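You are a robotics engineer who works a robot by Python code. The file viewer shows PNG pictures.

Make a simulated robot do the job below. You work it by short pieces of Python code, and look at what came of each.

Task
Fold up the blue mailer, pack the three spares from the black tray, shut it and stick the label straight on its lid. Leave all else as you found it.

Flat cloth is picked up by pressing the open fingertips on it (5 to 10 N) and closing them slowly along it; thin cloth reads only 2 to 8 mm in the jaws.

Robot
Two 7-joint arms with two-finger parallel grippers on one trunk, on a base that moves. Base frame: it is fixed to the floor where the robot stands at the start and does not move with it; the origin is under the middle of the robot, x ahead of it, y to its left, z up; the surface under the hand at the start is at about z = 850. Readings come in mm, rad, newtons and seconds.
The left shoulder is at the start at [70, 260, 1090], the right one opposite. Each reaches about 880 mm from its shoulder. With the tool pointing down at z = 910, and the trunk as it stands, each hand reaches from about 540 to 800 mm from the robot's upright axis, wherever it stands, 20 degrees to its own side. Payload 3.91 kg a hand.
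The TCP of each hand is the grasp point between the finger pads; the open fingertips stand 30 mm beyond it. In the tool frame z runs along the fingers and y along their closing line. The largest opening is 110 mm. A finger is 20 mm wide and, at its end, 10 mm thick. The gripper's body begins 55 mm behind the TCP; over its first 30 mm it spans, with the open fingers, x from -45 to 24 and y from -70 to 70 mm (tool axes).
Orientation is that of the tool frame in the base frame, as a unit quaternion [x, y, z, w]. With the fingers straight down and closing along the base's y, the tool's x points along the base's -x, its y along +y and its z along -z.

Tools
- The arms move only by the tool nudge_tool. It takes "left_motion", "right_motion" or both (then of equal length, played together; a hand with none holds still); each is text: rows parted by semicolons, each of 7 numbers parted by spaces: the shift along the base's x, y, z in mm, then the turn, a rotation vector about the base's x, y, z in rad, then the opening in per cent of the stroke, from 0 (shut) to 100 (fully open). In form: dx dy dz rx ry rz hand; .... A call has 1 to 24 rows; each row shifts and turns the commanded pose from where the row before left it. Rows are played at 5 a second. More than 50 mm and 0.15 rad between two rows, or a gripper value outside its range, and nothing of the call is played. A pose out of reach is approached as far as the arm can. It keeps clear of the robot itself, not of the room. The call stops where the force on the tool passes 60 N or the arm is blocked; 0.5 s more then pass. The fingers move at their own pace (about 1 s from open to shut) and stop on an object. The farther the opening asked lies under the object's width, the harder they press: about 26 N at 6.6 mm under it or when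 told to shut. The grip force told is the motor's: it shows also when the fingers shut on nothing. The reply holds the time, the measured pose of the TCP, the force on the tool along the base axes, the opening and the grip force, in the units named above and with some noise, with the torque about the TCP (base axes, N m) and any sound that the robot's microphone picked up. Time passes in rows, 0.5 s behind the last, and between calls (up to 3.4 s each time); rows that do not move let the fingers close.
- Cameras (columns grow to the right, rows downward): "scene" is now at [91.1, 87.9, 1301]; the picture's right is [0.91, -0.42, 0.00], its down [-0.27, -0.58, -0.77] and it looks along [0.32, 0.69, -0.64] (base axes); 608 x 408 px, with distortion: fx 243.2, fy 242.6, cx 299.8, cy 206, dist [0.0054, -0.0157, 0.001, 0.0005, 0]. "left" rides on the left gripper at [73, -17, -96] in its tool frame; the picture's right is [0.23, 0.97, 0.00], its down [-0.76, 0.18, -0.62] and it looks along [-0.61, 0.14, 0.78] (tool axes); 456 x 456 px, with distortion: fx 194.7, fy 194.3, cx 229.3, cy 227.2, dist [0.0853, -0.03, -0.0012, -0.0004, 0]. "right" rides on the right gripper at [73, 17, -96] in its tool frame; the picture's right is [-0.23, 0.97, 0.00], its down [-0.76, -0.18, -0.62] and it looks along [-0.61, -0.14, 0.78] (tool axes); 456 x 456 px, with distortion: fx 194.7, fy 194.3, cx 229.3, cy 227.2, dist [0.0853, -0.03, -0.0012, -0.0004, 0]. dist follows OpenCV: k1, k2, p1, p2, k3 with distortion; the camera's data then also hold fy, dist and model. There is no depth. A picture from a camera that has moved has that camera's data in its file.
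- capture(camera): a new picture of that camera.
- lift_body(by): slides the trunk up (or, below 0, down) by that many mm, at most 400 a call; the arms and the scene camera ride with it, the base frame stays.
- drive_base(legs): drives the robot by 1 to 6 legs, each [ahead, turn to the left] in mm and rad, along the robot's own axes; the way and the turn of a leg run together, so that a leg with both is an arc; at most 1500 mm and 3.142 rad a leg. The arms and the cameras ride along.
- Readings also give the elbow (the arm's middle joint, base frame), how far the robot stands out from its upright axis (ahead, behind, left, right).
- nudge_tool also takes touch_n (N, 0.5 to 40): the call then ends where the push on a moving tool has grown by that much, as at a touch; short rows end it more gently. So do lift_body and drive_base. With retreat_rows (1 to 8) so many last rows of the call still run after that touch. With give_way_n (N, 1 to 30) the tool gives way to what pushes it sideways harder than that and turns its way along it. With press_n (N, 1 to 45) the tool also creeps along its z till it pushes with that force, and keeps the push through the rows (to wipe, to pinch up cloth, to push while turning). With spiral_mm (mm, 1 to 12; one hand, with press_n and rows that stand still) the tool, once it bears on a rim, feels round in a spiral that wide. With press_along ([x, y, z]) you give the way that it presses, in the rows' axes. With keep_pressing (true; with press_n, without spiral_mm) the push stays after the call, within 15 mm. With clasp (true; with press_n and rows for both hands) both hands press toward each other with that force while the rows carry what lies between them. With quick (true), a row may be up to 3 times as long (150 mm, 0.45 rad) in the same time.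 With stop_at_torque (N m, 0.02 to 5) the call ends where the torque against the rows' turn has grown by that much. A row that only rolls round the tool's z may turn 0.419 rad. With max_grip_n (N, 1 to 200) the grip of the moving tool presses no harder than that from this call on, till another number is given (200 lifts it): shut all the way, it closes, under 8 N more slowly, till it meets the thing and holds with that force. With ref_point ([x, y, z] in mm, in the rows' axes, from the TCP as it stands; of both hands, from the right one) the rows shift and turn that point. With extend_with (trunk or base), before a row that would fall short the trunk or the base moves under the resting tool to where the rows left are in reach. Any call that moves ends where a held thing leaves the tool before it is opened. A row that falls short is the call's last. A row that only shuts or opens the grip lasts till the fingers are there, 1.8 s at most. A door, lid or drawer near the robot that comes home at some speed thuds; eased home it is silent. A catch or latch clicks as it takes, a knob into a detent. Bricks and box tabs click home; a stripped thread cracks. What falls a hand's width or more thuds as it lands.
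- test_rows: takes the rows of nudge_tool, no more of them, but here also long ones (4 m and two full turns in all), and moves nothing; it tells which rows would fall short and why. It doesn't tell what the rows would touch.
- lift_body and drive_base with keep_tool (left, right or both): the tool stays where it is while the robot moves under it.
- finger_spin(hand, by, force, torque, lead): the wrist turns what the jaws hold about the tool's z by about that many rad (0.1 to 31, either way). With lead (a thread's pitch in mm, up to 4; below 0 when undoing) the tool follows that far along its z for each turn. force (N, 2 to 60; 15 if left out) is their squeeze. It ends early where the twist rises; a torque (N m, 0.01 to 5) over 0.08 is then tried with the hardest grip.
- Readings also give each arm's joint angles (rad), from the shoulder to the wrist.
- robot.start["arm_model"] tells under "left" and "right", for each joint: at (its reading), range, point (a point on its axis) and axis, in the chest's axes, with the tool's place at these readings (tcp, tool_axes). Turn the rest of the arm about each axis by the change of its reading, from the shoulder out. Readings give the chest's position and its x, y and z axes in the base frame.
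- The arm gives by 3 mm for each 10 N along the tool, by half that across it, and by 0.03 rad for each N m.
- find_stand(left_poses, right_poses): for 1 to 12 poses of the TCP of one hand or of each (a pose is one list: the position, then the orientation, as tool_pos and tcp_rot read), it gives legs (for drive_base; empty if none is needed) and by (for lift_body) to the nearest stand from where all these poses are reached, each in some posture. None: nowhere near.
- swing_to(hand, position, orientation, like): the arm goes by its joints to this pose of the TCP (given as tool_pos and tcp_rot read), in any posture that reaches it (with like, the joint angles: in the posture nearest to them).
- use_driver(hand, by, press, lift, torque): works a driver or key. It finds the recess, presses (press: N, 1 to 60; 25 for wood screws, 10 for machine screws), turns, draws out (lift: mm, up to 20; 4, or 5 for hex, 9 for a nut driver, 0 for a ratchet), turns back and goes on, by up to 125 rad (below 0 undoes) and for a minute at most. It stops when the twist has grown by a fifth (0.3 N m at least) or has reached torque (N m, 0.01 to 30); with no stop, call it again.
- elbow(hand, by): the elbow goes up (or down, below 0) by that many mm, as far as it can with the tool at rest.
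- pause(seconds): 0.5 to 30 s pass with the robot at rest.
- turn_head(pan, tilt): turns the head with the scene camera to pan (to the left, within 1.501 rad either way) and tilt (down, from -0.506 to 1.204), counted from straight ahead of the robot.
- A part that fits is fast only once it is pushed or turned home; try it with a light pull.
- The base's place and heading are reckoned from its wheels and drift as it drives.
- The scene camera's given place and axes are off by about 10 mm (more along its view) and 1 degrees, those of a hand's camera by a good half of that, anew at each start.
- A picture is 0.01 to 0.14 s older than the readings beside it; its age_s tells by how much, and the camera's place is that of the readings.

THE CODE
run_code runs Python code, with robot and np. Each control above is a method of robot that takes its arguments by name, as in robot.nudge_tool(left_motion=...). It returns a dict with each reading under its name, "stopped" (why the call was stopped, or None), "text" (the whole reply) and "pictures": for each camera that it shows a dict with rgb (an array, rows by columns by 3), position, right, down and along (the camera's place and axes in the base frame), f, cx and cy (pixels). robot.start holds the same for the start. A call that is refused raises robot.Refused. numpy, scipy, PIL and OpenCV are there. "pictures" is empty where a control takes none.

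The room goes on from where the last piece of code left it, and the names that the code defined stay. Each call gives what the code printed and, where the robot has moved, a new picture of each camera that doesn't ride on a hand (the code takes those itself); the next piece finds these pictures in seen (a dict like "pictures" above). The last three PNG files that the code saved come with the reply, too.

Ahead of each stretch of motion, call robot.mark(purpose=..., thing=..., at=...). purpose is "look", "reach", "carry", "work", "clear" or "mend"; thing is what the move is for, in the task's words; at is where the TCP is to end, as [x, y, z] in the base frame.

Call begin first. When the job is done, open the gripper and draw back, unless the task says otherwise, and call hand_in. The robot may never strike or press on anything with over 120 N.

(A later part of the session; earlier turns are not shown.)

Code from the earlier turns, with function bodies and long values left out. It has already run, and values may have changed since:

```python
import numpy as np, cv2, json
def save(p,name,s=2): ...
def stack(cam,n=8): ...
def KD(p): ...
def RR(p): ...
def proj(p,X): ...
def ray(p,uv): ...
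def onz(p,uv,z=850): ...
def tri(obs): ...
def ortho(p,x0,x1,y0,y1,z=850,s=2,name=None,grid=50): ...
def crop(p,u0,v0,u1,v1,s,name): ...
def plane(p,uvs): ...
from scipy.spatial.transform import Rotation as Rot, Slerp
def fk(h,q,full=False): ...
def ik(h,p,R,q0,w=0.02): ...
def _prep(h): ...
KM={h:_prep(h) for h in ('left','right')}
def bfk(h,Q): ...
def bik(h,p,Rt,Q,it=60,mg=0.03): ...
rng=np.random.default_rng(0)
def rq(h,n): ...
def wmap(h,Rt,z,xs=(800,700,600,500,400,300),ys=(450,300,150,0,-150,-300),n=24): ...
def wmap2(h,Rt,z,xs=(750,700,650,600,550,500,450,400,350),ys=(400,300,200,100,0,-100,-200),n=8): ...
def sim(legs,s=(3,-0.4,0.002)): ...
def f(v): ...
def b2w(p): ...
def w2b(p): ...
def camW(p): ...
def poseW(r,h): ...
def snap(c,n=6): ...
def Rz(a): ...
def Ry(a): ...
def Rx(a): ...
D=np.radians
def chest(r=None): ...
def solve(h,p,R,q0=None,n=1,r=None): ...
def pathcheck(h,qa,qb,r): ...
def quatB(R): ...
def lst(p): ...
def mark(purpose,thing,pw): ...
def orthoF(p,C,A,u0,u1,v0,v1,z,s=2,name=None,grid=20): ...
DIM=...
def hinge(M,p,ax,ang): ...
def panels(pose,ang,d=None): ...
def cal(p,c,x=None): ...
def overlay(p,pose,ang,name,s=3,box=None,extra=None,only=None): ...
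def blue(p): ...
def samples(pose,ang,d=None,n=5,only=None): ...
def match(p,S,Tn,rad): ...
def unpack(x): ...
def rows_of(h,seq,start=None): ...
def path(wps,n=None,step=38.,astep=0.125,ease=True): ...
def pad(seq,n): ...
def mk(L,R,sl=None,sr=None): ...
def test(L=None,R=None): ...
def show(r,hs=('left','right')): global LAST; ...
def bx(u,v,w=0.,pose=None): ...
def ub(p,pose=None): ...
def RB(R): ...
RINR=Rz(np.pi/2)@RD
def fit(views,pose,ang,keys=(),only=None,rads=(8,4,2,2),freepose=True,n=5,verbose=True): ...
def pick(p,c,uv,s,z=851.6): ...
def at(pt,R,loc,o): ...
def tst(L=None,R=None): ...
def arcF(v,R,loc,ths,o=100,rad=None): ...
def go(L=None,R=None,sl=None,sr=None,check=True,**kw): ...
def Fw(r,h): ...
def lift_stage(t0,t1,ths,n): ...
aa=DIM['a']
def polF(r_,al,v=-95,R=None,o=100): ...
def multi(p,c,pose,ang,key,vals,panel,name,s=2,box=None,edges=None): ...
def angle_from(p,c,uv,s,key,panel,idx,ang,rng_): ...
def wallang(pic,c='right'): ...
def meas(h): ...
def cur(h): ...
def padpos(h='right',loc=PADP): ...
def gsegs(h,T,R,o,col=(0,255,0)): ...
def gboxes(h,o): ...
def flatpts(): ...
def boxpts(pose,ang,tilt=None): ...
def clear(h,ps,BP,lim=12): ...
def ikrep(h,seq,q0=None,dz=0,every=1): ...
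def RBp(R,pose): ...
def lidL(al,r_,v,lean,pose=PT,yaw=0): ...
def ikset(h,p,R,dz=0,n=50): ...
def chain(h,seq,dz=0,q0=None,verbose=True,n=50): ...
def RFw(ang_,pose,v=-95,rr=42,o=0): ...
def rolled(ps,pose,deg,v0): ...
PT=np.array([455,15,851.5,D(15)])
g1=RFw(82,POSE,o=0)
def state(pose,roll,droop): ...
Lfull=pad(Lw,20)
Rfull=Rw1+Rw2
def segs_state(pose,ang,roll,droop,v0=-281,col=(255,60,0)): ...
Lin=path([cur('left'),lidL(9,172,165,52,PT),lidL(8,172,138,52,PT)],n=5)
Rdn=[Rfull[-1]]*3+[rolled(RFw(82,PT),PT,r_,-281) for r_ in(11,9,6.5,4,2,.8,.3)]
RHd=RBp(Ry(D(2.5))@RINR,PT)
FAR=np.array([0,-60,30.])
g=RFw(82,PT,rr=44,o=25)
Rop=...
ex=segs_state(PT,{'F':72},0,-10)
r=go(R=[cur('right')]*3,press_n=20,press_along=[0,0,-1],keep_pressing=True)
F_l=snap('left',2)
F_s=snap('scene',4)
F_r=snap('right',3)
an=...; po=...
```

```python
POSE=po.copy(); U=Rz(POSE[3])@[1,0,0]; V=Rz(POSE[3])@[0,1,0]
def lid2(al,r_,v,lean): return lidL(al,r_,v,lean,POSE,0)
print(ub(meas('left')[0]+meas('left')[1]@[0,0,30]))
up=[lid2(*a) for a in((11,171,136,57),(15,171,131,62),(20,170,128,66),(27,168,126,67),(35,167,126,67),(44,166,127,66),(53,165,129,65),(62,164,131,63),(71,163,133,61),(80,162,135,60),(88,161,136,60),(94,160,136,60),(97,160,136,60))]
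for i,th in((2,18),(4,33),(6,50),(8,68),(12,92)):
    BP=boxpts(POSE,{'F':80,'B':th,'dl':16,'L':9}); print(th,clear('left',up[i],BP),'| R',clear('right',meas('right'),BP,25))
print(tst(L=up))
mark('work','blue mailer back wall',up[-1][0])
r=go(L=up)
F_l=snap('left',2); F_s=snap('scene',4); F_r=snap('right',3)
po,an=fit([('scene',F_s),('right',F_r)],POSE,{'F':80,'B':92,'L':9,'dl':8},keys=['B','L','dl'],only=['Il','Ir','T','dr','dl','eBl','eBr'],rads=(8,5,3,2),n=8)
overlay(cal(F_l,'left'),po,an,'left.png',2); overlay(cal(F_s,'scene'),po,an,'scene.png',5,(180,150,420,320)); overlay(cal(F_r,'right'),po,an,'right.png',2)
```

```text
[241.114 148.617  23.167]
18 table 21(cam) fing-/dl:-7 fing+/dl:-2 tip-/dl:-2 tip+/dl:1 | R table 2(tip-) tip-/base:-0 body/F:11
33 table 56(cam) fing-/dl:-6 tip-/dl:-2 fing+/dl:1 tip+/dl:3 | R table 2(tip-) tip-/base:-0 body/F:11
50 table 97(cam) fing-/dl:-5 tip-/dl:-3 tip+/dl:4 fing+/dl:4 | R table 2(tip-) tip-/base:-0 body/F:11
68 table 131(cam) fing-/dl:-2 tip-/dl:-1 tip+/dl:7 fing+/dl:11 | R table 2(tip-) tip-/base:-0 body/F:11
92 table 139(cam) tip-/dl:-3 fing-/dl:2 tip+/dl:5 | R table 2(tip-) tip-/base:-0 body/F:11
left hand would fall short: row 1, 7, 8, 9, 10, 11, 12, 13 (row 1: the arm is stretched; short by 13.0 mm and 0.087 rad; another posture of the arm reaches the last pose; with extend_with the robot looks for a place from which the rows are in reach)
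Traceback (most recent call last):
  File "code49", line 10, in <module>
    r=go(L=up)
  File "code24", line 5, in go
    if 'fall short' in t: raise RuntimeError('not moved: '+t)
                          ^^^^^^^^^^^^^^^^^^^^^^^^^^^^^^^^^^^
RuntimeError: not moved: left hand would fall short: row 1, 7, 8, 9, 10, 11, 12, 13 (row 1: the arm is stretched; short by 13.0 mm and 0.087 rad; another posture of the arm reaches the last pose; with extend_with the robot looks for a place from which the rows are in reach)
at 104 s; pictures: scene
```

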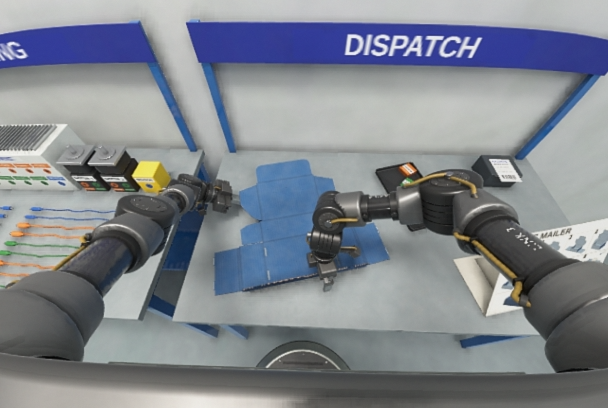

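```python
p,R,_=meas('left')
Q,mg,ps=ikset('left',p,R,n=300); o=np.argsort(Q[:,2])
print(np.c_[Q,mg,ps[:,3].round(0)][o][::max(1,len(o)//25)])
for k in (2,4,6):
    Q,mg,ps=ikset('left',up[k][0],up[k][1],n=200); o=np.argsort(Q[:,2]); print(k); print(np.c_[Q,mg,ps[:,3].round(0)][o][::max(1,len(o)//10)])
print(b2w(LAST['left_elbow']))
```

```text
[]
2
[]
4
[[   1.038    0.46    -2.176    0.649    0.615    0.884    1.505    0.389  360.     406.    1227.   ]
 [   1.016    0.526   -1.835    0.778    0.066    0.907    1.04     0.593  353.     425.    1233.   ]
 [   0.968    0.515   -1.551    0.738   -0.361    0.898    0.689    0.553  351.     420.    1225.   ]
 [   0.948    0.464   -1.359    0.619   -0.67     0.882    0.416    0.434  357.     403.    1220.   ]
 [   0.953    0.424   -1.29     0.52    -0.808    0.883    0.281    0.335  363.     389.    1220.   ]
 [   0.986    0.344   -1.283    0.324   -0.945    0.943    0.126    0.14   377.     361.    1225.   ]
 [   0.983    0.35    -1.279    0.339   -0.94     0.935    0.133    0.154  376.     363.    1225.   ]
 [   0.978    0.361   -1.273    0.364   -0.928    0.923    0.148    0.179  374.     367.    1224.   ]
 [   0.954   -0.051    1.288    0.516    0.815   -1.649   -2.867    0.135  382.     272.    1207.   ]
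 [   0.867   -0.159    1.372    0.78     0.026   -1.766   -2.177    0.241  360.     231.    1179.   ]
 [   0.856   -0.139    1.46     0.742   -0.348   -1.756   -1.87     0.251  356.     239.    1174.   ]]
6
[[   1.215    0.655   -2.185    1.177    0.331    0.644    1.241    0.381  356.     472.    1293.   ]
 [   1.147    0.691   -1.98     1.192    0.113    0.661    1.091    0.585  344.     480.    1281.   ]
 [   1.05     0.712   -1.718    1.19    -0.157    0.659    0.907    0.847  330.     485.    1263.   ]
 [   0.918    0.696   -1.371    1.154   -0.502    0.618    0.668    0.964  317.     480.    1237.   ]
 [   0.86     0.673   -1.206    1.123   -0.661    0.581    0.555    0.805  312.     474.    1223.   ]
 [   0.811    0.641   -1.051    1.086   -0.809    0.533    0.447    0.658  309.     466.    1211.   ]
 [   0.752    0.583   -0.827    1.018   -1.01     0.438    0.294    0.457  307.     450.    1194.   ]
 [   0.71     0.511   -0.591    0.933   -1.198    0.302    0.142    0.268  307.     431.    1180.   ]
 [   0.686    0.429   -0.337    0.833   -1.363    0.117   -0.001    0.103  310.     409.    1169.   ]
 [   0.681    0.387   -0.202    0.78    -1.435    0.004   -0.067    0.031  313.     398.    1165.   ]
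 [   0.681    0.386   -0.199    0.779   -1.436    0.001   -0.069    0.03   313.     398.    1165.   ]]
[ 369.798  326.992 1195.3  ]
at 104 s; pictures: none, as the robot has not moved
```

```python
def mkup(leans,vs):
    A=((11,169),(15,168),(20,167),(27,166),(35,165),(44,164),(53,163),(62,162),(71,161),(80,160),(88,160),(94,160),(97,160))
    return [lid2(al,r_,v,ln) for (al,r_),v,ln in zip(A,np.interp(range(13),[0,3,6,12],vs),np.interp(range(13),[0,3,6,12],leans))]
for leans,vs in (((52,52,52,52),(146,140,140,145)),((52,55,52,52),(146,136,138,145)),((52,56,56,56),(146,136,138,141)),((50,48,45,45),(146,140,145,152)),((52,58,60,60),(146,136,136,138))):
    print(leans,tst(L=mkup(leans,vs))[:260])
```

```text
(52, 52, 52, 52) left hand would fall short: row 7, 9, 10, 11, 12, 13 (row 7: the arm would meet the robot's body; short by 26.0 mm and 0.0 rad; another posture of the arm reaches the last pose; with extend_with the robot looks for a place from which the rows are in reach)
(52, 55, 52, 52) left hand would fall short: row 8, 9, 10, 11, 12, 13 (row 8: the arm would meet the robot's body; short by 25.0 mm and 0.0 rad; another posture of the arm reaches the last pose; with extend_with the robot looks for a place from which the rows are in reach)
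(52, 56, 56, 56) left hand would fall short: row 7, 9, 10, 11, 12, 13 (row 7: the arm would meet the robot's body; short by 23.0 mm and 0.0 rad; another posture of the arm reaches the last pose; with extend_with the robot looks for a place from which the rows are in reach)
(50, 48, 45, 45) left hand would fall short: row 6, 8, 9, 10, 11, 12, 13 (row 6: the arm would meet the robot's body; short by 7.0 mm and 0.0 rad; another posture of the arm reaches the last pose; with extend_with the robot looks for a place from which the rows are in reach)
(52, 58, 60, 60) left hand would fall short: row 7, 8, 9, 10, 11, 12, 13 (row 7: the arm would meet the robot's body; short by 17.0 mm and 0.0 rad; another posture of the arm reaches the last pose; with extend_with the robot looks for a place from which the rows are in reach)
at 104 s; pictures: scene
```

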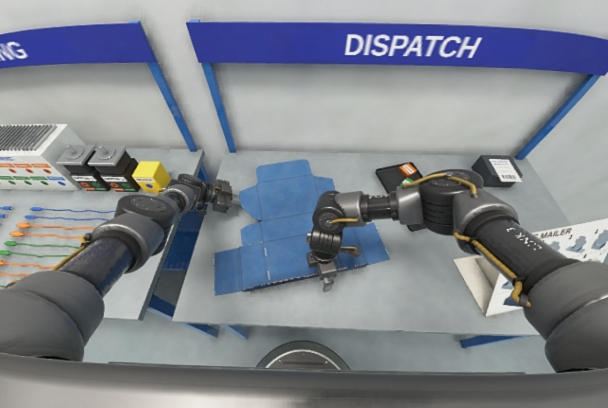

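```python
def bik_fix(h,p,Rt,Q,j=2,it=60,mg=0.02):
    m=KM[h]; Q=Q.copy(); lo=m['rg'][:,0]+mg; hi=m['rg'][:,1]-mg
    for k in range(it):
        T,R,ps,ax=bfk(h,Q)
        e=np.c_[(p-T)/300,Rot.from_matrix(Rt@R.transpose(0,2,1)).as_rotvec()]
        J=np.concatenate([np.cross(ax,T[:,None]-ps)/300,ax],2).transpose(0,2,1); J[:,:,j]=0
        dq=np.einsum('nji,nj->ni',J,np.linalg.solve(J@J.transpose(0,2,1)+0.0005*np.eye(6),e[...,None])[...,0])
        dq*=np.minimum(1,0.3/np.maximum(np.abs(dq).max(1),1e-9))[:,None]; Q=np.clip(Q+dq,lo,hi)
    T,R,ps,ax=bfk(h,Q)
    return Q,np.linalg.norm(p-T,axis=1),np.linalg.norm(Rot.from_matrix(Rt@R.transpose(0,2,1)).as_rotvec(),axis=1),ps
def manifold(h,p,R,dz=0,j3s=np.arange(1.6,-2.1,-.3)):
    c,Rc=chest(); c=c+[0,0,dz]; out=[]
    n=14; Q0=np.array([.8,.3,0,.7,0,0,0])+rng.normal(0,1,(len(j3s)*n,7))*[.1,.2,0,.2,.8,1,1.2]; Q0[:,2]=np.repeat(j3s,n)
    Q,ep,er,ps=bik_fix(h,Rc.T@(p-c),Rc.T@R,Q0)
    for i,j3 in enumerate(j3s):
        s=slice(i*n,i*n+n); k=np.argmin(ep[s]+er[s]*300)+i*n
        out.append((j3,Q[k],ep[k],er[k],Rc@ps[k,3]+c))
    return out
for al,r_,v,ln,dz in((27,166,140,52,0),(35,165,140,52,0),(44,164,140,50,0),(20,167,140,52,-60),(8,165,148,52,-90)):
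    p,R,_=lid2(al,r_,v,ln); print(al,ln,dz)
    for j3,q,ep,er,el in manifold('left',p,R,dz): print('   ',q.round(2),'%.0f %.2f'%(ep,er),el.round(0))
```

```text
27 52 0
    [ 1.09  0.13  1.6   0.1   1.08 -0.99  2.98] 0 0.19 [ 396.  341. 1247.]
    [ 1.04 -0.01  1.3   0.38  1.04 -1.31 -2.98] 0 0.05 [ 398.  287. 1235.]
    [ 0.8   0.08  1.    0.42 -1.02 -1.37 -1.07] 0 0.00 [ 348.  316. 1170.]
    [ 0.86  0.21  0.7   0.17 -1.08 -1.06 -0.95] 0 0.00 [ 360.  358. 1199.]
    [ 0.98  0.28  0.4   0.05 -1.11 -0.77 -0.9 ] 50 0.13 [ 381.  379. 1242.]
    [ 1.01  0.28  0.1   0.05 -1.2  -0.5  -0.76] 53 0.17 [ 391.  369. 1254.]
    [ 0.97  0.28 -0.2   0.08 -1.32 -0.25 -0.51] 17 0.01 [ 385.  361. 1239.]
    [ 0.97  0.3  -0.5   0.19 -1.31  0.02 -0.33] 16 0.00 [ 384.  359. 1235.]
    [ 0.96  0.35 -0.8   0.35 -1.23  0.27 -0.11] 11 0.00 [ 378.  369. 1230.]
    [ 1.    0.37 -1.1   0.43 -1.08  0.5   0.08] 4 0.00 [ 379.  373. 1235.]
    [ 1.02  0.45 -1.4   0.64 -0.8   0.64  0.4 ] 0 0.00 [ 371.  399. 1240.]
    [ 1.08  0.51 -1.7   0.79 -0.46  0.71  0.72] 0 0.00 [ 370.  418. 1253.]
    [ 1.15  0.51 -2.    0.84 -0.11  0.74  1.02] 0 0.00 [ 375.  422. 1268.]
35 52 0
    [ 1.12  0.03  1.6   0.37  1.36 -1.04  2.87] 0 0.00 [ 407.  302. 1256.]
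    [ 0.81 -0.14  1.3   0.83 -0.9  -1.73 -1.27] 0 0.00 [ 347.  237. 1164.]
    [ 0.79  0.07  1.    0.49 -1.3  -1.39 -0.78] 0 0.00 [ 345.  314. 1167.]
    [ 0.8   0.17  0.7   0.39 -1.36 -1.1  -0.64] 0 0.00 [ 349.  344. 1179.]
    [ 0.83  0.23  0.4   0.32 -1.38 -0.81 -0.54] 0 0.00 [ 356.  361. 1194.]
    [ 0.87  0.28  0.1   0.3  -1.38 -0.53 -0.45] 0 0.00 [ 363.  369. 1208.]
    [ 0.89  0.32 -0.2   0.34 -1.37 -0.26 -0.32] 0 0.00 [ 367.  373. 1216.]
    [ 0.89  0.36 -0.5   0.46 -1.32  0.   -0.15] 0 0.00 [ 363.  382. 1216.]
    [ 0.9   0.43 -0.8   0.63 -1.19  0.24  0.06] 0 0.00 [ 357.  400. 1218.]
    [ 0.94  0.51 -1.1   0.78 -0.99  0.42  0.29] 0 0.00 [ 354.  421. 1229.]
    [ 1.01  0.56 -1.4   0.9  -0.73  0.54  0.53] 0 0.00 [ 355.  438. 1247.]
    [ 1.1   0.59 -1.7   0.97 -0.44  0.61  0.78] 0 0.00 [ 361.  447. 1267.]
    [ 1.2   0.58 -2.    1.01 -0.13  0.65  1.02] 0 0.00 [ 371.  446. 1287.]
44 50 0
    [ 0.9  -0.22  1.6   0.98 -1.28 -1.99 -1.04] 10 0.03 [ 361.  207. 1186.]
    [ 0.81 -0.29  1.3   1.13 -0.66 -1.88 -1.51] 0 0.00 [ 343.  182. 1171.]
    [ 0.75 -0.3   1.    1.2   0.11 -1.87 -2.06] 0 0.00 [ 331.  174. 1161.]
    [ 0.76 -0.2   0.7   1.03  0.99 -1.89 -2.72] 0 0.00 [ 344.  205. 1165.]
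    [ 0.8  -0.08  0.4   0.83  1.45 -1.99 -2.98] 16 0.14 [ 358.  242. 1176.]
    [ 0.74  0.28  0.1   0.7  -1.45 -0.56 -0.12] 21 0.09 [ 334.  367. 1171.]
    [ 0.75  0.36 -0.2   0.78 -1.44 -0.29 -0.01] 0 0.00 [ 331.  389. 1179.]
    [ 0.78  0.45 -0.5   0.87 -1.32 -0.05  0.13] 0 0.00 [ 330.  412. 1191.]
    [ 0.83  0.53 -0.8   0.96 -1.15  0.15  0.28] 0 0.00 [ 331.  434. 1209.]
    [ 0.92  0.6  -1.1   1.04 -0.95  0.31  0.46] 0 0.00 [ 335.  453. 1232.]
    [ 1.02  0.65 -1.4   1.11 -0.72  0.42  0.64] 0 0.00 [ 343.  465. 1258.]
    [ 1.14  0.67 -1.7   1.16 -0.47  0.49  0.83] 0 0.00 [ 353.  470. 1284.]
    [ 1.26  0.65 -2.    1.19 -0.19  0.53  1.02] 0 0.00 [ 366.  467. 1309.]
20 52 -60
    [ 1.17  0.08  1.6   0.24  1.29 -1.    2.98] 0 0.02 [ 411.  324. 1212.]
    [ 0.86 -0.11  1.3   0.78 -0.92 -1.74 -1.22] 4 0.02 [ 360.  247. 1118.]
    [ 0.85  0.09  1.    0.44 -1.23 -1.41 -0.82] 0 0.00 [ 359.  321. 1125.]
    [ 0.88  0.19  0.7   0.29 -1.28 -1.11 -0.7 ] 0 0.00 [ 365.  353. 1143.]
    [ 0.95  0.26  0.4   0.14 -1.29 -0.83 -0.65] 0 0.00 [ 377.  371. 1171.]
    [ 1.06  0.29  0.1   0.05 -1.27 -0.54 -0.66] 38 0.12 [ 397.  374. 1210.]
    [ 1.04  0.3  -0.2   0.06 -1.35 -0.28 -0.46] 7 0.00 [ 397.  365. 1203.]
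    [ 1.05  0.31 -0.5   0.14 -1.36 -0.   -0.32] 5 0.00 [ 398.  361. 1203.]
    [ 1.05  0.34 -0.8   0.29 -1.29  0.26 -0.12] 0 0.00 [ 393.  366. 1197.]
    [ 1.02  0.46 -1.1   0.63 -1.07  0.45  0.22] 0 0.00 [ 375.  403. 1189.]
    [ 1.07  0.53 -1.4   0.8  -0.8   0.59  0.5 ] 0 0.00 [ 370.  426. 1202.]
    [ 1.15  0.57 -1.7   0.91 -0.49  0.67  0.77] 0 0.00 [ 372.  438. 1220.]
    [ 1.24  0.56 -2.    0.96 -0.16  0.7   1.04] 0 0.00 [ 379.  440. 1239.]
8 52 -90
    [ 1.16  0.15  1.6   0.1   1.18 -0.98  2.98] 0 0.15 [ 405.  350. 1180.]
    [ 0.86 -0.1   1.3   0.78 -0.83 -1.74 -1.31] 8 0.02 [ 360.  252. 1089.]
    [ 0.88 -0.16  1.    0.86  0.39 -1.74 -2.3 ] 0 0.00 [ 368.  226. 1101.]
    [ 0.91  0.22  0.7   0.19 -1.18 -1.1  -0.82] 0 0.00 [ 369.  365. 1125.]
    [ 1.04  0.3   0.4   0.05 -1.14 -0.8  -0.85] 53 0.15 [ 389.  386. 1173.]
    [ 1.12  0.31  0.1   0.05 -1.22 -0.53 -0.76] 84 0.26 [ 403.  379. 1200.]
    [ 1.04  0.3  -0.2   0.05 -1.36 -0.28 -0.47] 16 0.01 [ 396.  369. 1173.]
    [ 1.04  0.32 -0.5   0.17 -1.37 -0.   -0.31] 14 0.00 [ 394.  366. 1169.]
    [ 1.02  0.38 -0.8   0.39 -1.28  0.26 -0.07] 10 0.00 [ 384.  380. 1159.]
    [ 1.08  0.37 -1.1   0.35 -1.17  0.51  0.04] 1 0.00 [ 394.  371. 1170.]
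    [ 1.08  0.5  -1.4   0.7  -0.84  0.63  0.44] 0 0.00 [ 376.  414. 1172.]
    [ 1.15  0.55 -1.7   0.83 -0.51  0.71  0.74] 0 0.00 [ 375.  432. 1188.]
    [ 1.23  0.55 -2.    0.9  -0.16  0.75  1.03] 0 0.00 [ 380.  435. 1204.]
at 104 s; pictures: none, as the robot has not moved
```

```python
up1=[lid2(*a) for a in((11,169,146,52),(15,168,143,52),(20,167,141,52),(26,166,140,52),(31,165,140,52),(34,165,140,52),(35,165,140,52))]
mark('work','blue mailer back wall',lid2(97,160,138,58)[0])
r=go(L=up1); print(b2w(r['left_elbow']))
rest=[lid2(al,r_,v,ln) for al,r_,v,ln in((40,164,139,54),(47,164,138,56),(55,163,137,58),(63,162,137,58),(71,161,137,58),(80,160,137,58),(88,160,137,58),(94,160,137,58),(97,160,137,58))]
print(tst(L=rest))
F_l=snap('left',2); F_s=snap('scene',4)
po,an=fit([('scene',F_s)],POSE,{'F':80,'B':30,'L':9,'dl':22},keys=['B','L','dl'],only=['Il','Ir','T','dr','dl','eBl','eBr'],rads=(8,5,3,2),n=8)
overlay(cal(F_l,'left'),po,an,'left.png',2); overlay(cal(F_s,'scene'),po,an,'scene.png',5,(180,130,420,320))
```

```text
t 105.9 stopped: None chest z 1419.1
  L [625.6 221.1 963.8] z [ 0.185 -0.764 -0.619] y [0.973 0.232 0.003] F [-0.3  2.9 -2.3] M [ 0.12 -0.01 -0.01] op 0.0 20.6 q [ 0.79 -0.24  1.12  1.02 -0.07 -1.77 -1.96]
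  R [405.6 -49.1 883.5] z [-0.006 -0.003 -1.   ] y [-0.969 -0.246  0.006] F [-1.9 -3.7 18.8] M [ 0.22 -1.   -0.26] op 109.7 0.2 q [ 1.1   0.09 -1.89  1.46 -1.16 -0.42  1.11]
  >> left joints allow a turn about the tool's z of: [2.269, -6.283]
[ 342.261  194.64  1166.9  ]
every row is in reach
fit [120] rms 0.22 [458.1  14.1 851.5] yaw 13.10 {'B': 27.1, 'L': 9.1, 'dl': 42.2}
at 106 s; pictures: scene, left.png, scene.png
```

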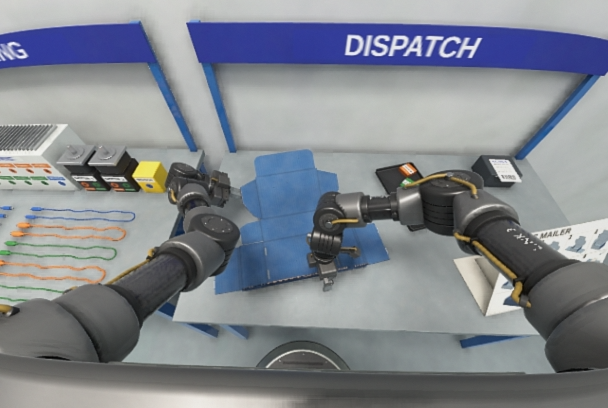

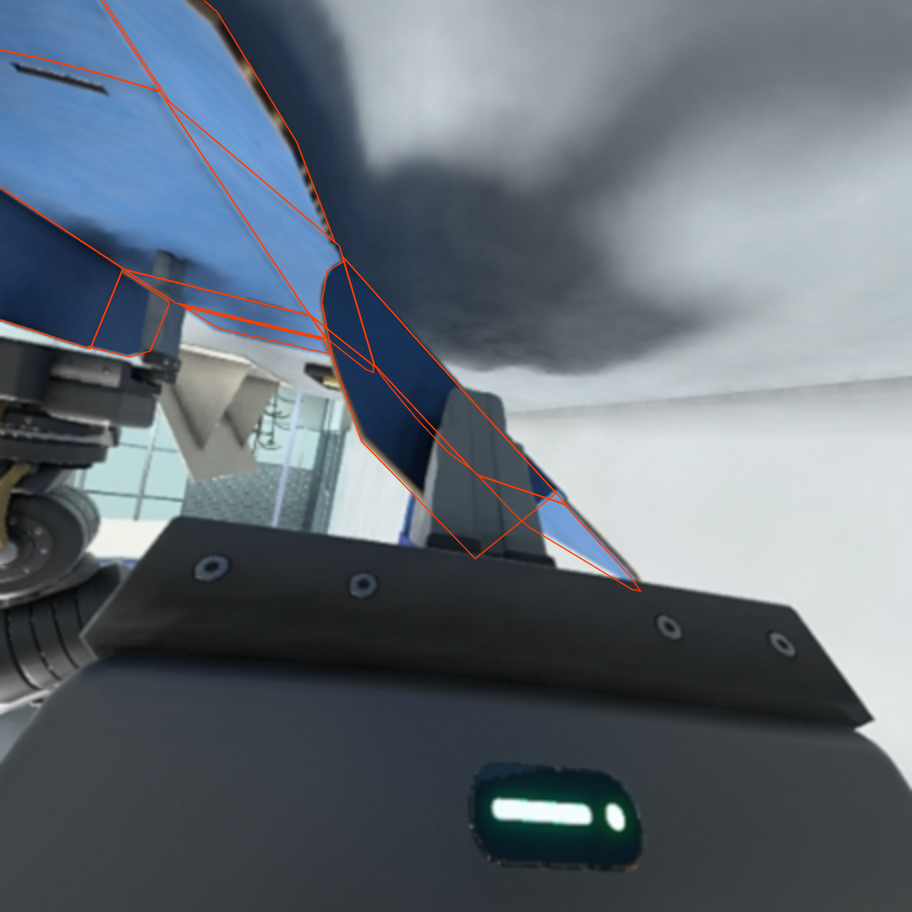

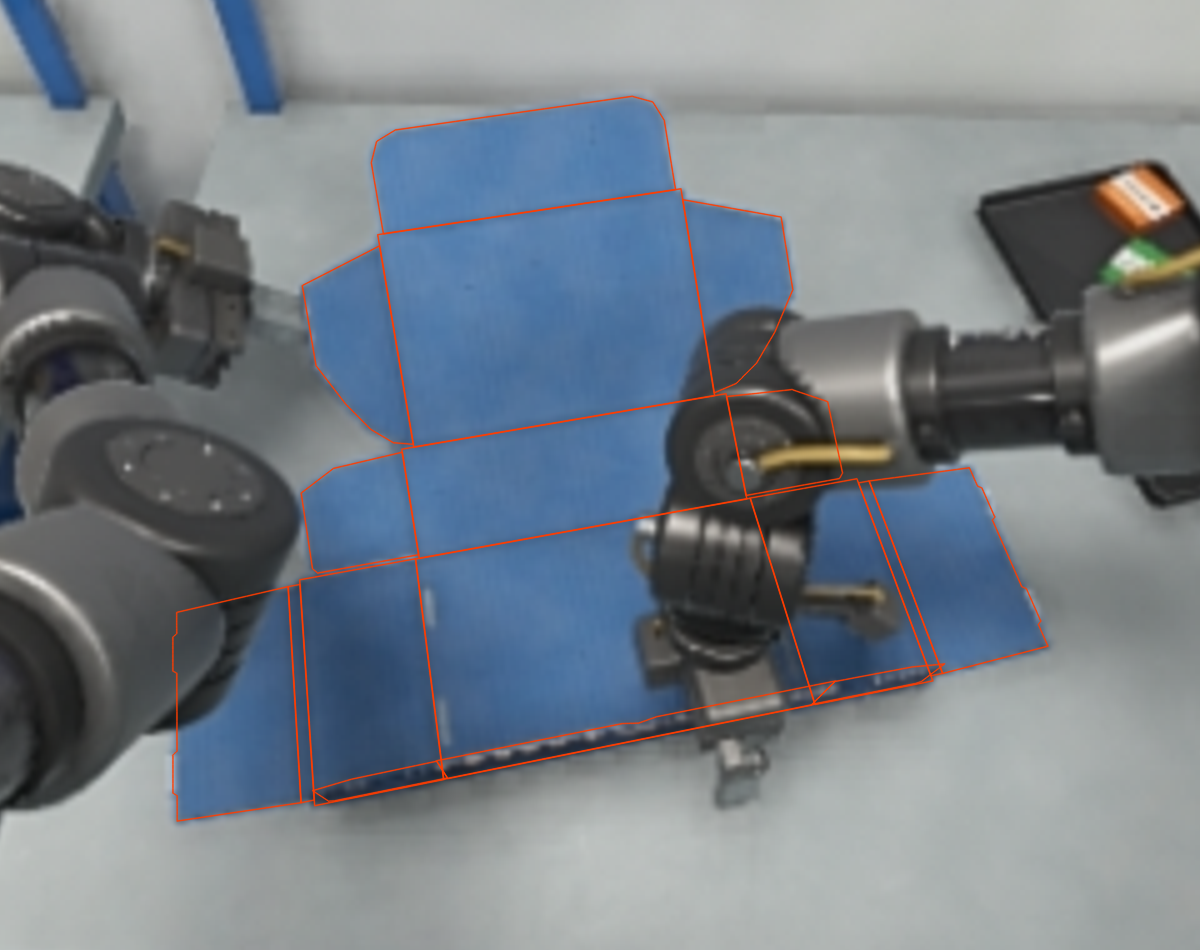

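```python
POSE=po.copy()
rest=[lid2(al,r_,v,ln) for al,r_,v,ln in((33.5,165,130,52),(34,165,118,53),(38,165,110,54),(45,164,106,55),(53,163,105,56),(62,162,105,56),(71,161,105,56),(80,160,105,56),(88,160,105,56),(94,160,105,56),(97,160,105,56))]
for i,th,dl in((2,38,38),(5,62,25),(7,79,12),(10,96,12)):
    BP=boxpts(POSE,{'F':80,'B':th,'dl':dl,'L':9}); print(th,clear('left',rest[i],BP),'| R',clear('right',meas('right'),BP,25))
t=tst(L=rest); print(t)
```

```text
38 table 95(tip+) tip-/dl:-2 tip-/L:-2 fing-/dl:-1 tip+/L:4 tip+/dl:4 body/dl:5 car/dl:6 | R table 3(tip-) tip-/base:0 body/F:11
62 table 135(cam) tip-/dl:-2 fing-/dl:-2 tip-/L:-2 body/dl:3 car/dl:7 tip+/L:7 tip+/dl:7 | R table 3(tip-) tip-/base:0 body/F:11
79 table 150(cam) fing-/dl:-2 tip-/dl:-2 tip-/L:-2 body/dl:4 car/dl:5 tip+/L:8 tip+/dl:8 | R table 3(tip-) tip-/base:0 body/F:11
96 table 151(cam) tip-/L:-2 tip-/dl:-1 fing-/dl:4 tip+/L:7 tip+/dl:7 body/dl:9 | R table 3(tip-) tip-/base:0 body/F:11
every row is in reach
at 106 s; pictures: scene
```

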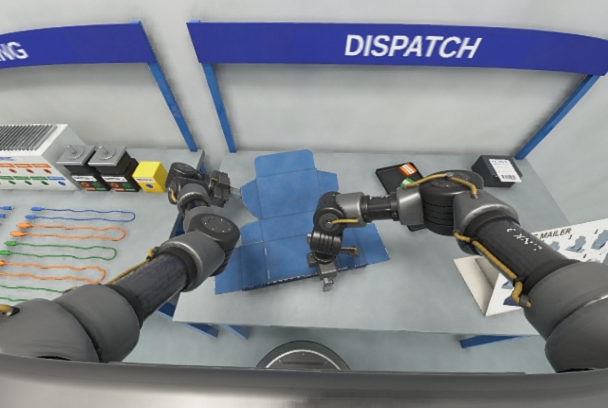

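```python
rest=[lid2(al,r_,v,ln) for al,r_,v,ln in((33.5,165,130,52),(34,165,119,53),(38,165,112,54),(45,164,109,55),(53,164,108,56),(62,164,108,56),(71,164,108,56),(80,164,108,56),(88,164,108,56),(94,164,108,56),(97,164,108,56))]
r=go(L=rest); print(b2w(r['left_elbow']))
F_l=snap('left',2); F_s=snap('scene',4); F_r=snap('right',2)
po,an=fit([('scene',F_s)],POSE,{'F':80,'B':96,'L':9,'dl':12},keys=['B','L','dl'],only=['Il','Ir','T','dr','dl','eBl','eBr'],rads=(8,5,3,2),n=8)
overlay(cal(F_l,'left'),po,an,'left.png',2); overlay(cal(F_s,'scene'),po,an,'scene.png',5,(180,130,420,320))
```

```text
t 112.0 stopped: None chest z 1418.6
  L [ 483.6  155.1 1031.2] z [ 0.191 -0.807 -0.559] y [0.973 0.229 0.002] F [-0.7  0.4 -0.4] M [-0.   -0.01 -0.02] op 0.0 20.4 q [ 0.41  0.59 -0.43  1.73 -1.2  -0.1   0.61]
  R [406.7 -49.1 883.1] z [ 0.001 -0.004 -1.   ] y [-0.969 -0.245 -0.   ] F [-0.8 -5.  21.1] M [ 0.23 -1.17 -0.31] op 109.7 0.0 q [ 1.1   0.09 -1.89  1.46 -1.17 -0.42  1.11]
  >> left joints allow a turn about the tool's z of: [3.84, -2.443]
[ 223.601  460.019 1135.8  ]
fit [90] rms 0.66 [459.8  14.1 851.5] yaw 12.29 {'B': 112.1, 'L': -9.5, 'dl': -4.3}
at 112 s; pictures: scene, left.png, scene.png
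```

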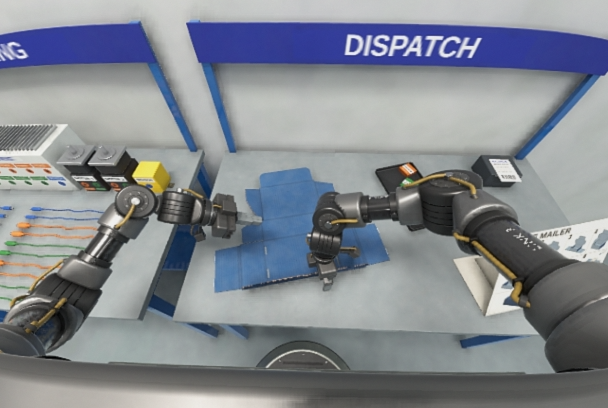

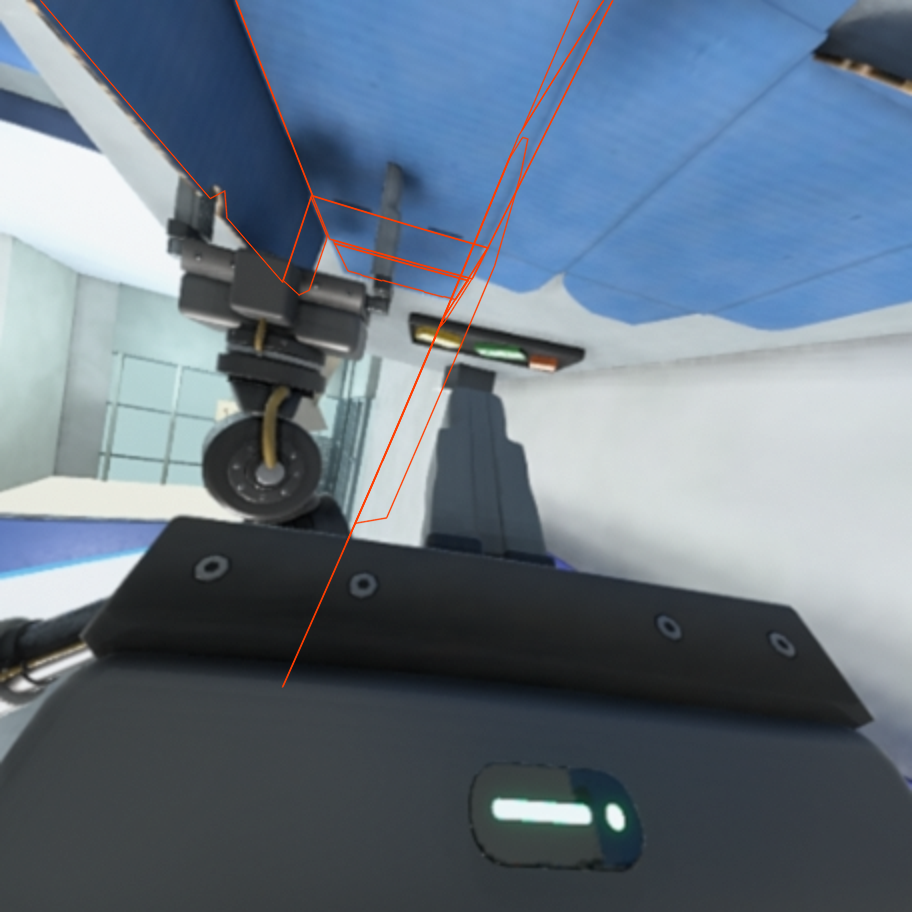

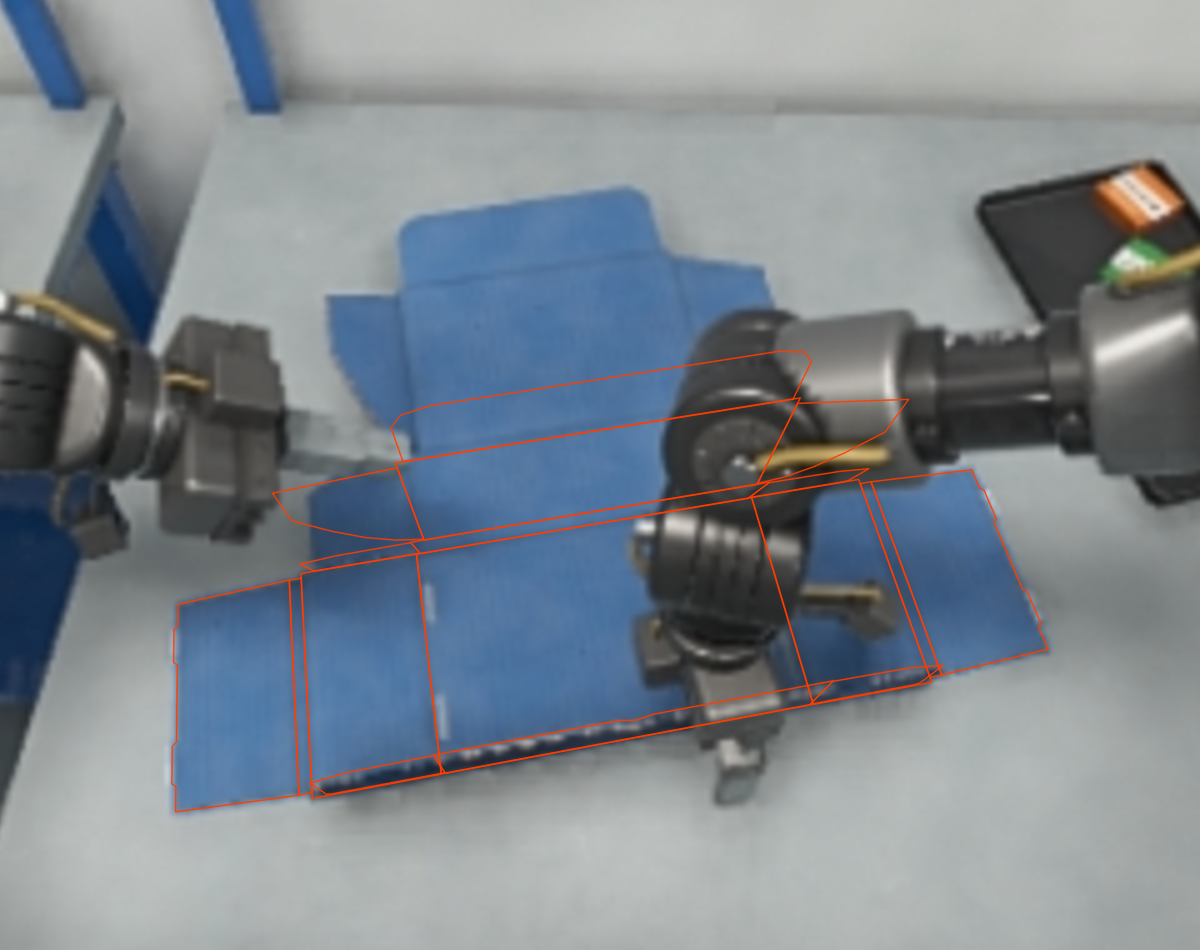

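```python
po,an=fit([('scene',F_s),('left',F_l)],po,{'F':80,'B':10,'L':-3,'dl':40},keys=['B','L','dl','T','dr'],only=['Il','Ir','T','dr','dl','eBl','eBr'],rads=(10,8,5,3,2),n=8)
overlay(cal(F_l,'left'),po,an,'left.png',2); overlay(cal(F_s,'scene'),po,an,'scene.png',5,(180,130,420,320)); overlay(cal(F_r,'right'),po,an,'right.png',2)
```

```text
fit [133, 97] rms 0.58 [456.9  13.5 851.5] yaw 12.03 {'B': 5.0, 'L': -2.4, 'dl': 44.3, 'T': 0.4, 'dr': 1.4}
at 112 s; pictures: left.png, scene.png, right.png
```

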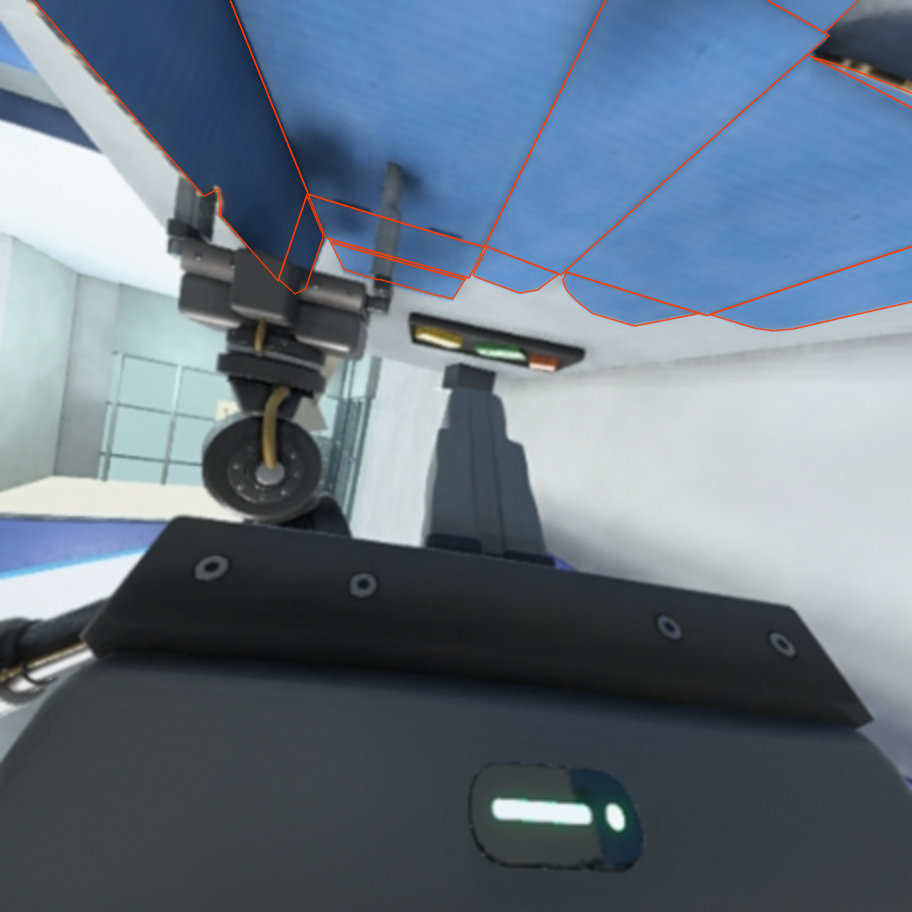

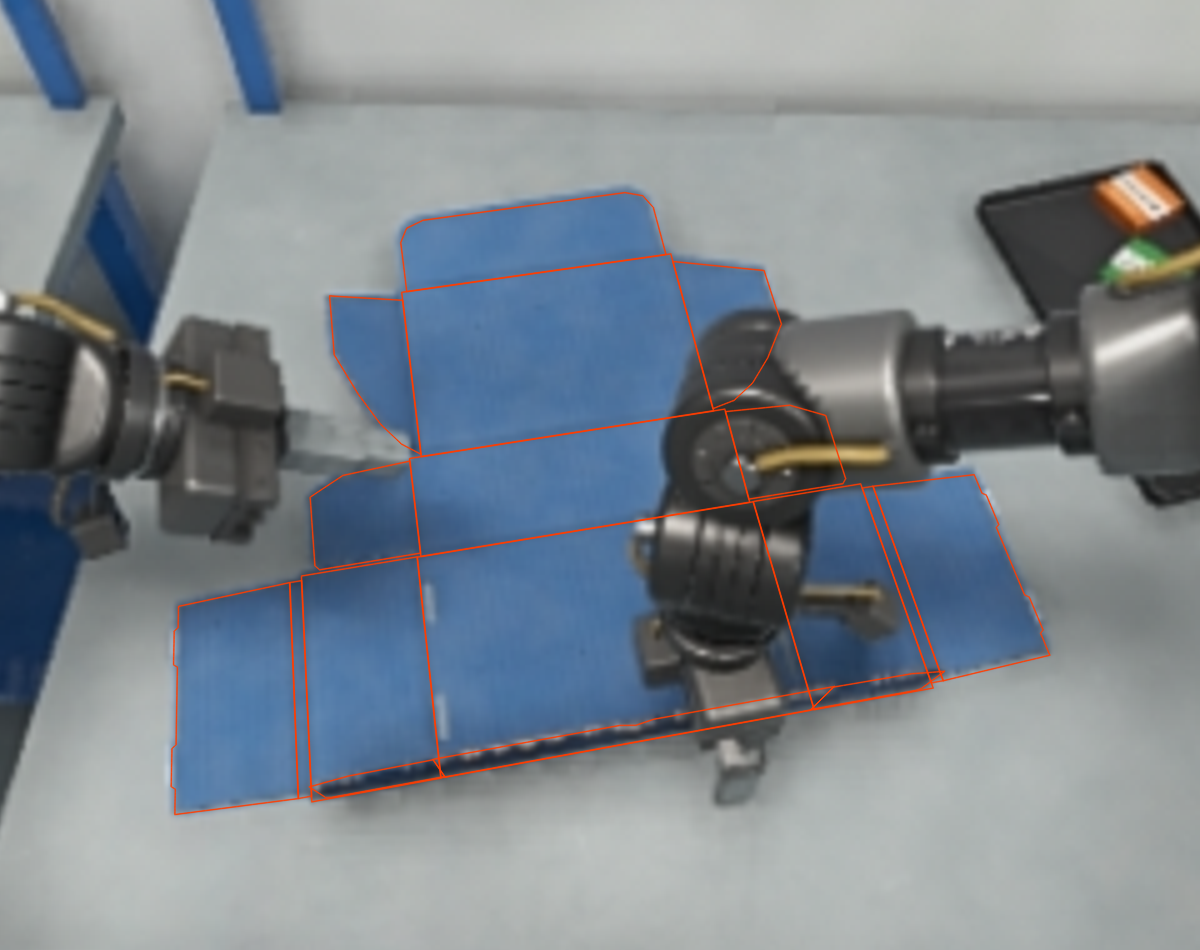

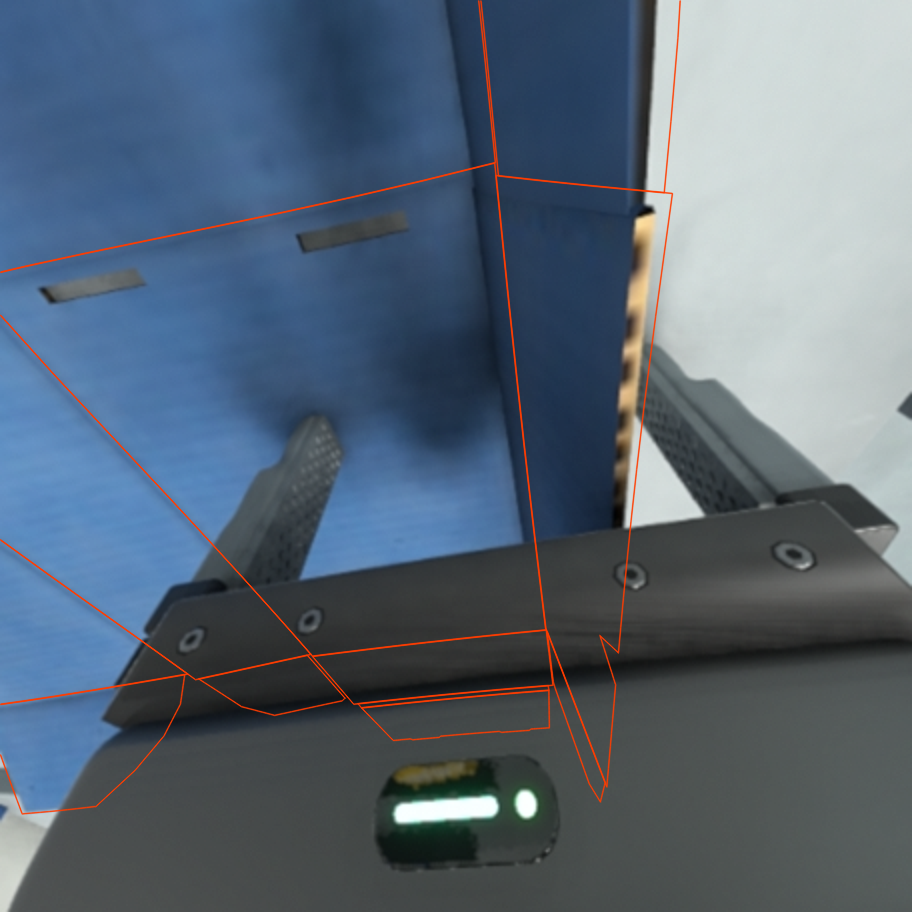

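```python
POSE=np.array([459.0,13.8,851.5,D(12.2)])
def flapgrip(ang,o=0,r_=165,d=42,beta=8,pose=None,comp=0.):
    pose=POSE if pose is None else pose
    M=panels(pose,ang)['dl'][0]; Rm=M[:3,:3]; er,ev,n=Rm[:,0],Rm[:,1],Rm[:,2]
    T=(M@np.array([aa+r_,DIM['bl']+d,0,1]))[:3]
    z=-np.cos(D(beta))*ev+np.sin(D(beta))*er; x=-(np.cos(D(beta))*er+np.sin(D(beta))*ev); y=np.cross(z,x)
    eb=panels(pose,ang)['B'][0][:3,0]
    return (T-comp*eb,np.c_[x,y,z],o)
sched=[(5,-2.4,44),(15,0,44),(30,3,42),(45,3,36),(60,3,28),(75,3,20),(90,3,12),(105,3,6),(120,3,2),(136,3,0),(100,-5,-5),(80,-10,-10)]
A_=[{'F':80,'B':b,'L':l,'dl':d} for b,l,d in sched]
seq=[flapgrip(A_[0],d=100)]+[flapgrip(a) for a in A_]
for dz in(0,-50):
    print('dz',dz); print(chain('left',seq,dz=dz,q0=np.array(LAST['left_joint angles'])))
RH2=at(bx(-5,-235,1.5),RB(Ry(D(2.5))@RINR),FAR,100)
for dz in(0,-50): print(chain('right',[meas('right'),RH2],dz=dz,q0=np.array(LAST['right_joint angles'])))
for a in A_[::2]+A_[-3:]:
    BP=boxpts(POSE,a); BP.pop('dl'); print(a['B'],clear('left',flapgrip(a,o=2.7),BP,15),'| R',clear('right',RH2,BP,15))
```

```text
dz 0
   [654. 240. 932.] q [ 0.93  0.49 -1.17  0.73 -0.8   0.33  1.86] mg 0.55 elbow [ 353.  412. 1221.]
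   [664. 200. 891.] q [ 0.98  0.33 -1.54  0.53 -0.5   0.54  2.09] mg 0.35 elbow [ 373.  355. 1216.]
   [653. 197. 922.] q [ 0.87  0.53 -1.34  1.   -0.42  0.19  1.95] mg 0.82 elbow [ 333.  427. 1206.]
   [627. 193. 962.] q [ 0.68  0.66 -1.16  1.35 -0.22 -0.01  1.68] mg 1.01 elbow [ 275.  469. 1180.]
   [597. 189. 988.] q [ 0.52  0.7  -1.07  1.48 -0.03  0.08  1.41] mg 0.89 elbow [ 233.  483. 1161.]
   [ 563.  185. 1006.] q [ 0.45  0.73 -1.1   1.49  0.13  0.31  1.2 ] mg 0.87 elbow [ 211.  492. 1155.]
   [ 527.  179. 1015.] q [ 0.43  0.74 -1.15  1.47  0.22  0.55  0.99] mg 0.89 elbow [ 201.  495. 1153.]
   [ 490.  173. 1016.] q [ 0.43  0.75 -1.21  1.43  0.22  0.77  0.75] mg 0.93 elbow [ 202.  497. 1155.]
   [ 452.  166. 1008.] q [ 0.48  0.77 -1.33  1.43  0.22  0.89  0.48] mg 0.94 elbow [ 208.  501. 1162.]
   [417. 158. 991.] q [ 0.52  0.78 -1.46  1.43  0.23  0.93  0.18] mg 0.93 elbow [ 214.  503. 1167.]
   [383. 151. 963.] q [ 0.55  0.76 -1.63  1.41  0.31  0.93 -0.11] mg 0.93 elbow [ 220.  499. 1167.]
   [ 485.  173. 1015.] q [ 0.64  0.72 -1.39  1.26  0.07  1.06  0.73] mg 0.95 elbow [ 252.  488. 1179.]
   [ 552.  187. 1008.] q [ 0.73  0.52 -1.28  0.8  -0.21  1.35  1.02] mg 0.62 elbow [ 301.  424. 1169.]
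(np.float64(4.71682975603602), np.float64(0.3474499791434664))
dz -50
   [654. 240. 932.] q [ 0.84  0.49 -0.69  0.85 -1.09  0.01  1.71] mg 0.37 elbow [ 339.  420. 1159.]
   [664. 200. 891.] q [ 0.89  0.38 -0.86  0.66 -0.96  0.11  1.67] mg 0.47 elbow [ 360.  378. 1158.]
   [653. 197. 922.] q [ 0.73  0.52 -0.8   1.13 -0.79 -0.06  1.72] mg 0.68 elbow [ 310.  428. 1131.]
   [627. 193. 962.] q [ 0.59  0.65 -0.84  1.49 -0.46 -0.14  1.61] mg 0.88 elbow [ 258.  471. 1118.]
   [597. 189. 988.] q [ 0.48  0.73 -0.89  1.62 -0.19 -0.03  1.41] mg 0.74 elbow [ 223.  493. 1113.]
   [ 563.  185. 1006.] q [ 0.41  0.77 -0.93  1.66 -0.01  0.2   1.19] mg 0.71 elbow [ 199.  505. 1111.]
   [ 527.  179. 1015.] q [ 0.37  0.78 -0.96  1.64  0.05  0.44  0.96] mg 0.72 elbow [ 186.  510. 1109.]
   [ 490.  173. 1016.] q [ 0.39  0.81 -1.04  1.62  0.06  0.66  0.71] mg 0.75 elbow [ 187.  516. 1115.]
   [ 452.  166. 1008.] q [ 0.41  0.83 -1.11  1.61  0.01  0.78  0.42] mg 0.75 elbow [ 189.  521. 1121.]
   [417. 158. 991.] q [ 0.43  0.85 -1.2   1.62 -0.04  0.83  0.09] mg 0.74 elbow [ 191.  525. 1127.]
   [383. 151. 963.] q [ 0.45  0.85 -1.33  1.61 -0.03  0.83 -0.25] mg 0.75 elbow [ 193.  525. 1128.]
   [ 485.  173. 1015.] q [ 0.57  0.78 -1.1   1.44 -0.27  0.94  0.6 ] mg 0.92 elbow [ 233.  507. 1133.]
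   [ 552.  187. 1008.] q [ 0.71  0.62 -1.13  1.05 -0.4   1.2   0.96] mg 0.81 elbow [ 289.  459. 1134.]
(np.float64(3.937969221287474), np.float64(0.3714271531677411))
   [407. -49. 883.] q [ 1.13  0.08 -1.94  1.47 -1.13 -0.4   1.14] mg 0.33 elbow [ 407. -261. 1248.]
   [ 446. -229.  886.] q [ 1.02  0.52 -1.63  1.51 -1.22 -0.42  0.72] mg 0.24 elbow [ 359. -422. 1237.]
(np.float64(1.1149824621353586), np.float64(0.2446286526786403))
   [407. -49. 883.] q [ 1.16  0.12 -1.79  1.6  -1.32 -0.42  1.23] mg 0.15 elbow [ 413. -274. 1211.]
   [ 446. -229.  886.] q [ 1.37  0.49 -2.1   1.71 -1.   -0.22  0.99] mg 0.47 elbow [ 405. -413. 1284.]
(np.float64(1.9648016914125843), np.float64(0.15091206107084432))
5 table 11(tip+) tip+/L:10 tip-/L:10 | R table 3(tip-) tip-/Ir:-0
30 table 84(tip+) tip+/L:10 tip-/L:10 | R table 3(tip-) tip-/Ir:-0
60 table 74(cam) tip+/L:10 tip-/L:10 | R table 3(tip-) tip-/Ir:-0
90 table 48(cam) tip+/L:10 tip-/L:10 | R table 3(tip-) tip-/Ir:-0
120 table 27(cam) tip+/L:10 tip-/L:10 | R table 3(tip-) tip-/Ir:-0 body/dr:12
100 table 49(cam) tip+/L:10 tip-/L:10 | R table 3(tip-) tip-/Ir:-0
136 table 12(cam) cam/Il:9 tip+/L:10 tip-/L:10 | R table 3(tip-) tip-/Ir:-0 body/dr:12
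100 table 49(cam) tip+/L:10 tip-/L:10 | R table 3(tip-) tip-/Ir:-0
80 table 45(cam) tip+/L:10 tip-/L:10 | R table 3(tip-) tip-/Ir:-0
at 112 s; pictures: none, as the robot has not moved
```

```python
a0=A_[0]
Lw=path([cur('left'),flapgrip(a0,o=24,d=150,beta=4,r_=150),flapgrip(a0,o=24,d=108,beta=4)],n=15)
BP=boxpts(POSE,a0)
for s_ in Lw[-6:]: print(clear('left',s_,BP,15))
mark('mend','blue mailer lid flap',flapgrip(a0,beta=4)[0])
r=go(L=Lw); print(b2w(r['left_elbow']))
F_l=snap('left',4); F_s=snap('scene',4); F_r=snap('right',2)
po,an=fit([('scene',F_s),('left',F_l)],POSE,a0,keys=['B','L','dl'],only=['Il','Ir','T','dr','dl','eBl','eBr'],rads=(6,4,3,2),n=8)
overlay(cal(F_l,'left'),po,an,'left.png',2)
```

```text
table 107(tip+) 
table 97(tip+) 
table 88(tip+) 
table 77(tip+) 
table 60(tip+) 
table 49(tip+) tip+/dl:14 tip-/dl:14
t 115.9 stopped: None chest z 1418.9
  L [652.3 246.7 936.6] z [ 0.253 -0.683 -0.685] y [-0.117  0.681 -0.723] F [-0.1  0.1 -0.5] M [-0.03 -0.01  0.01] op 25.9 0.1 q [ 1.02  0.34 -1.05  0.3  -1.06  0.4   1.52]
  R [406.7 -49.1 883.1] z [ 0.001 -0.004 -1.   ] y [-0.969 -0.245 -0.   ] F [ 0.4 -5.5 21.1] M [ 0.18 -1.17 -0.25] op 109.8 0.2 q [ 1.1   0.09 -1.89  1.46 -1.17 -0.42  1.11]
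  >> left joints allow a turn about the tool's z of: [5.934, -1.571]
[ 388.985  362.202 1242.9  ]
fit [151, 50] rms 0.36 [458.9  13.9 851.5] yaw 12.33 {'B': 8.2, 'L': -5.7, 'dl': 44.7}
at 116 s; pictures: scene, left.png
```

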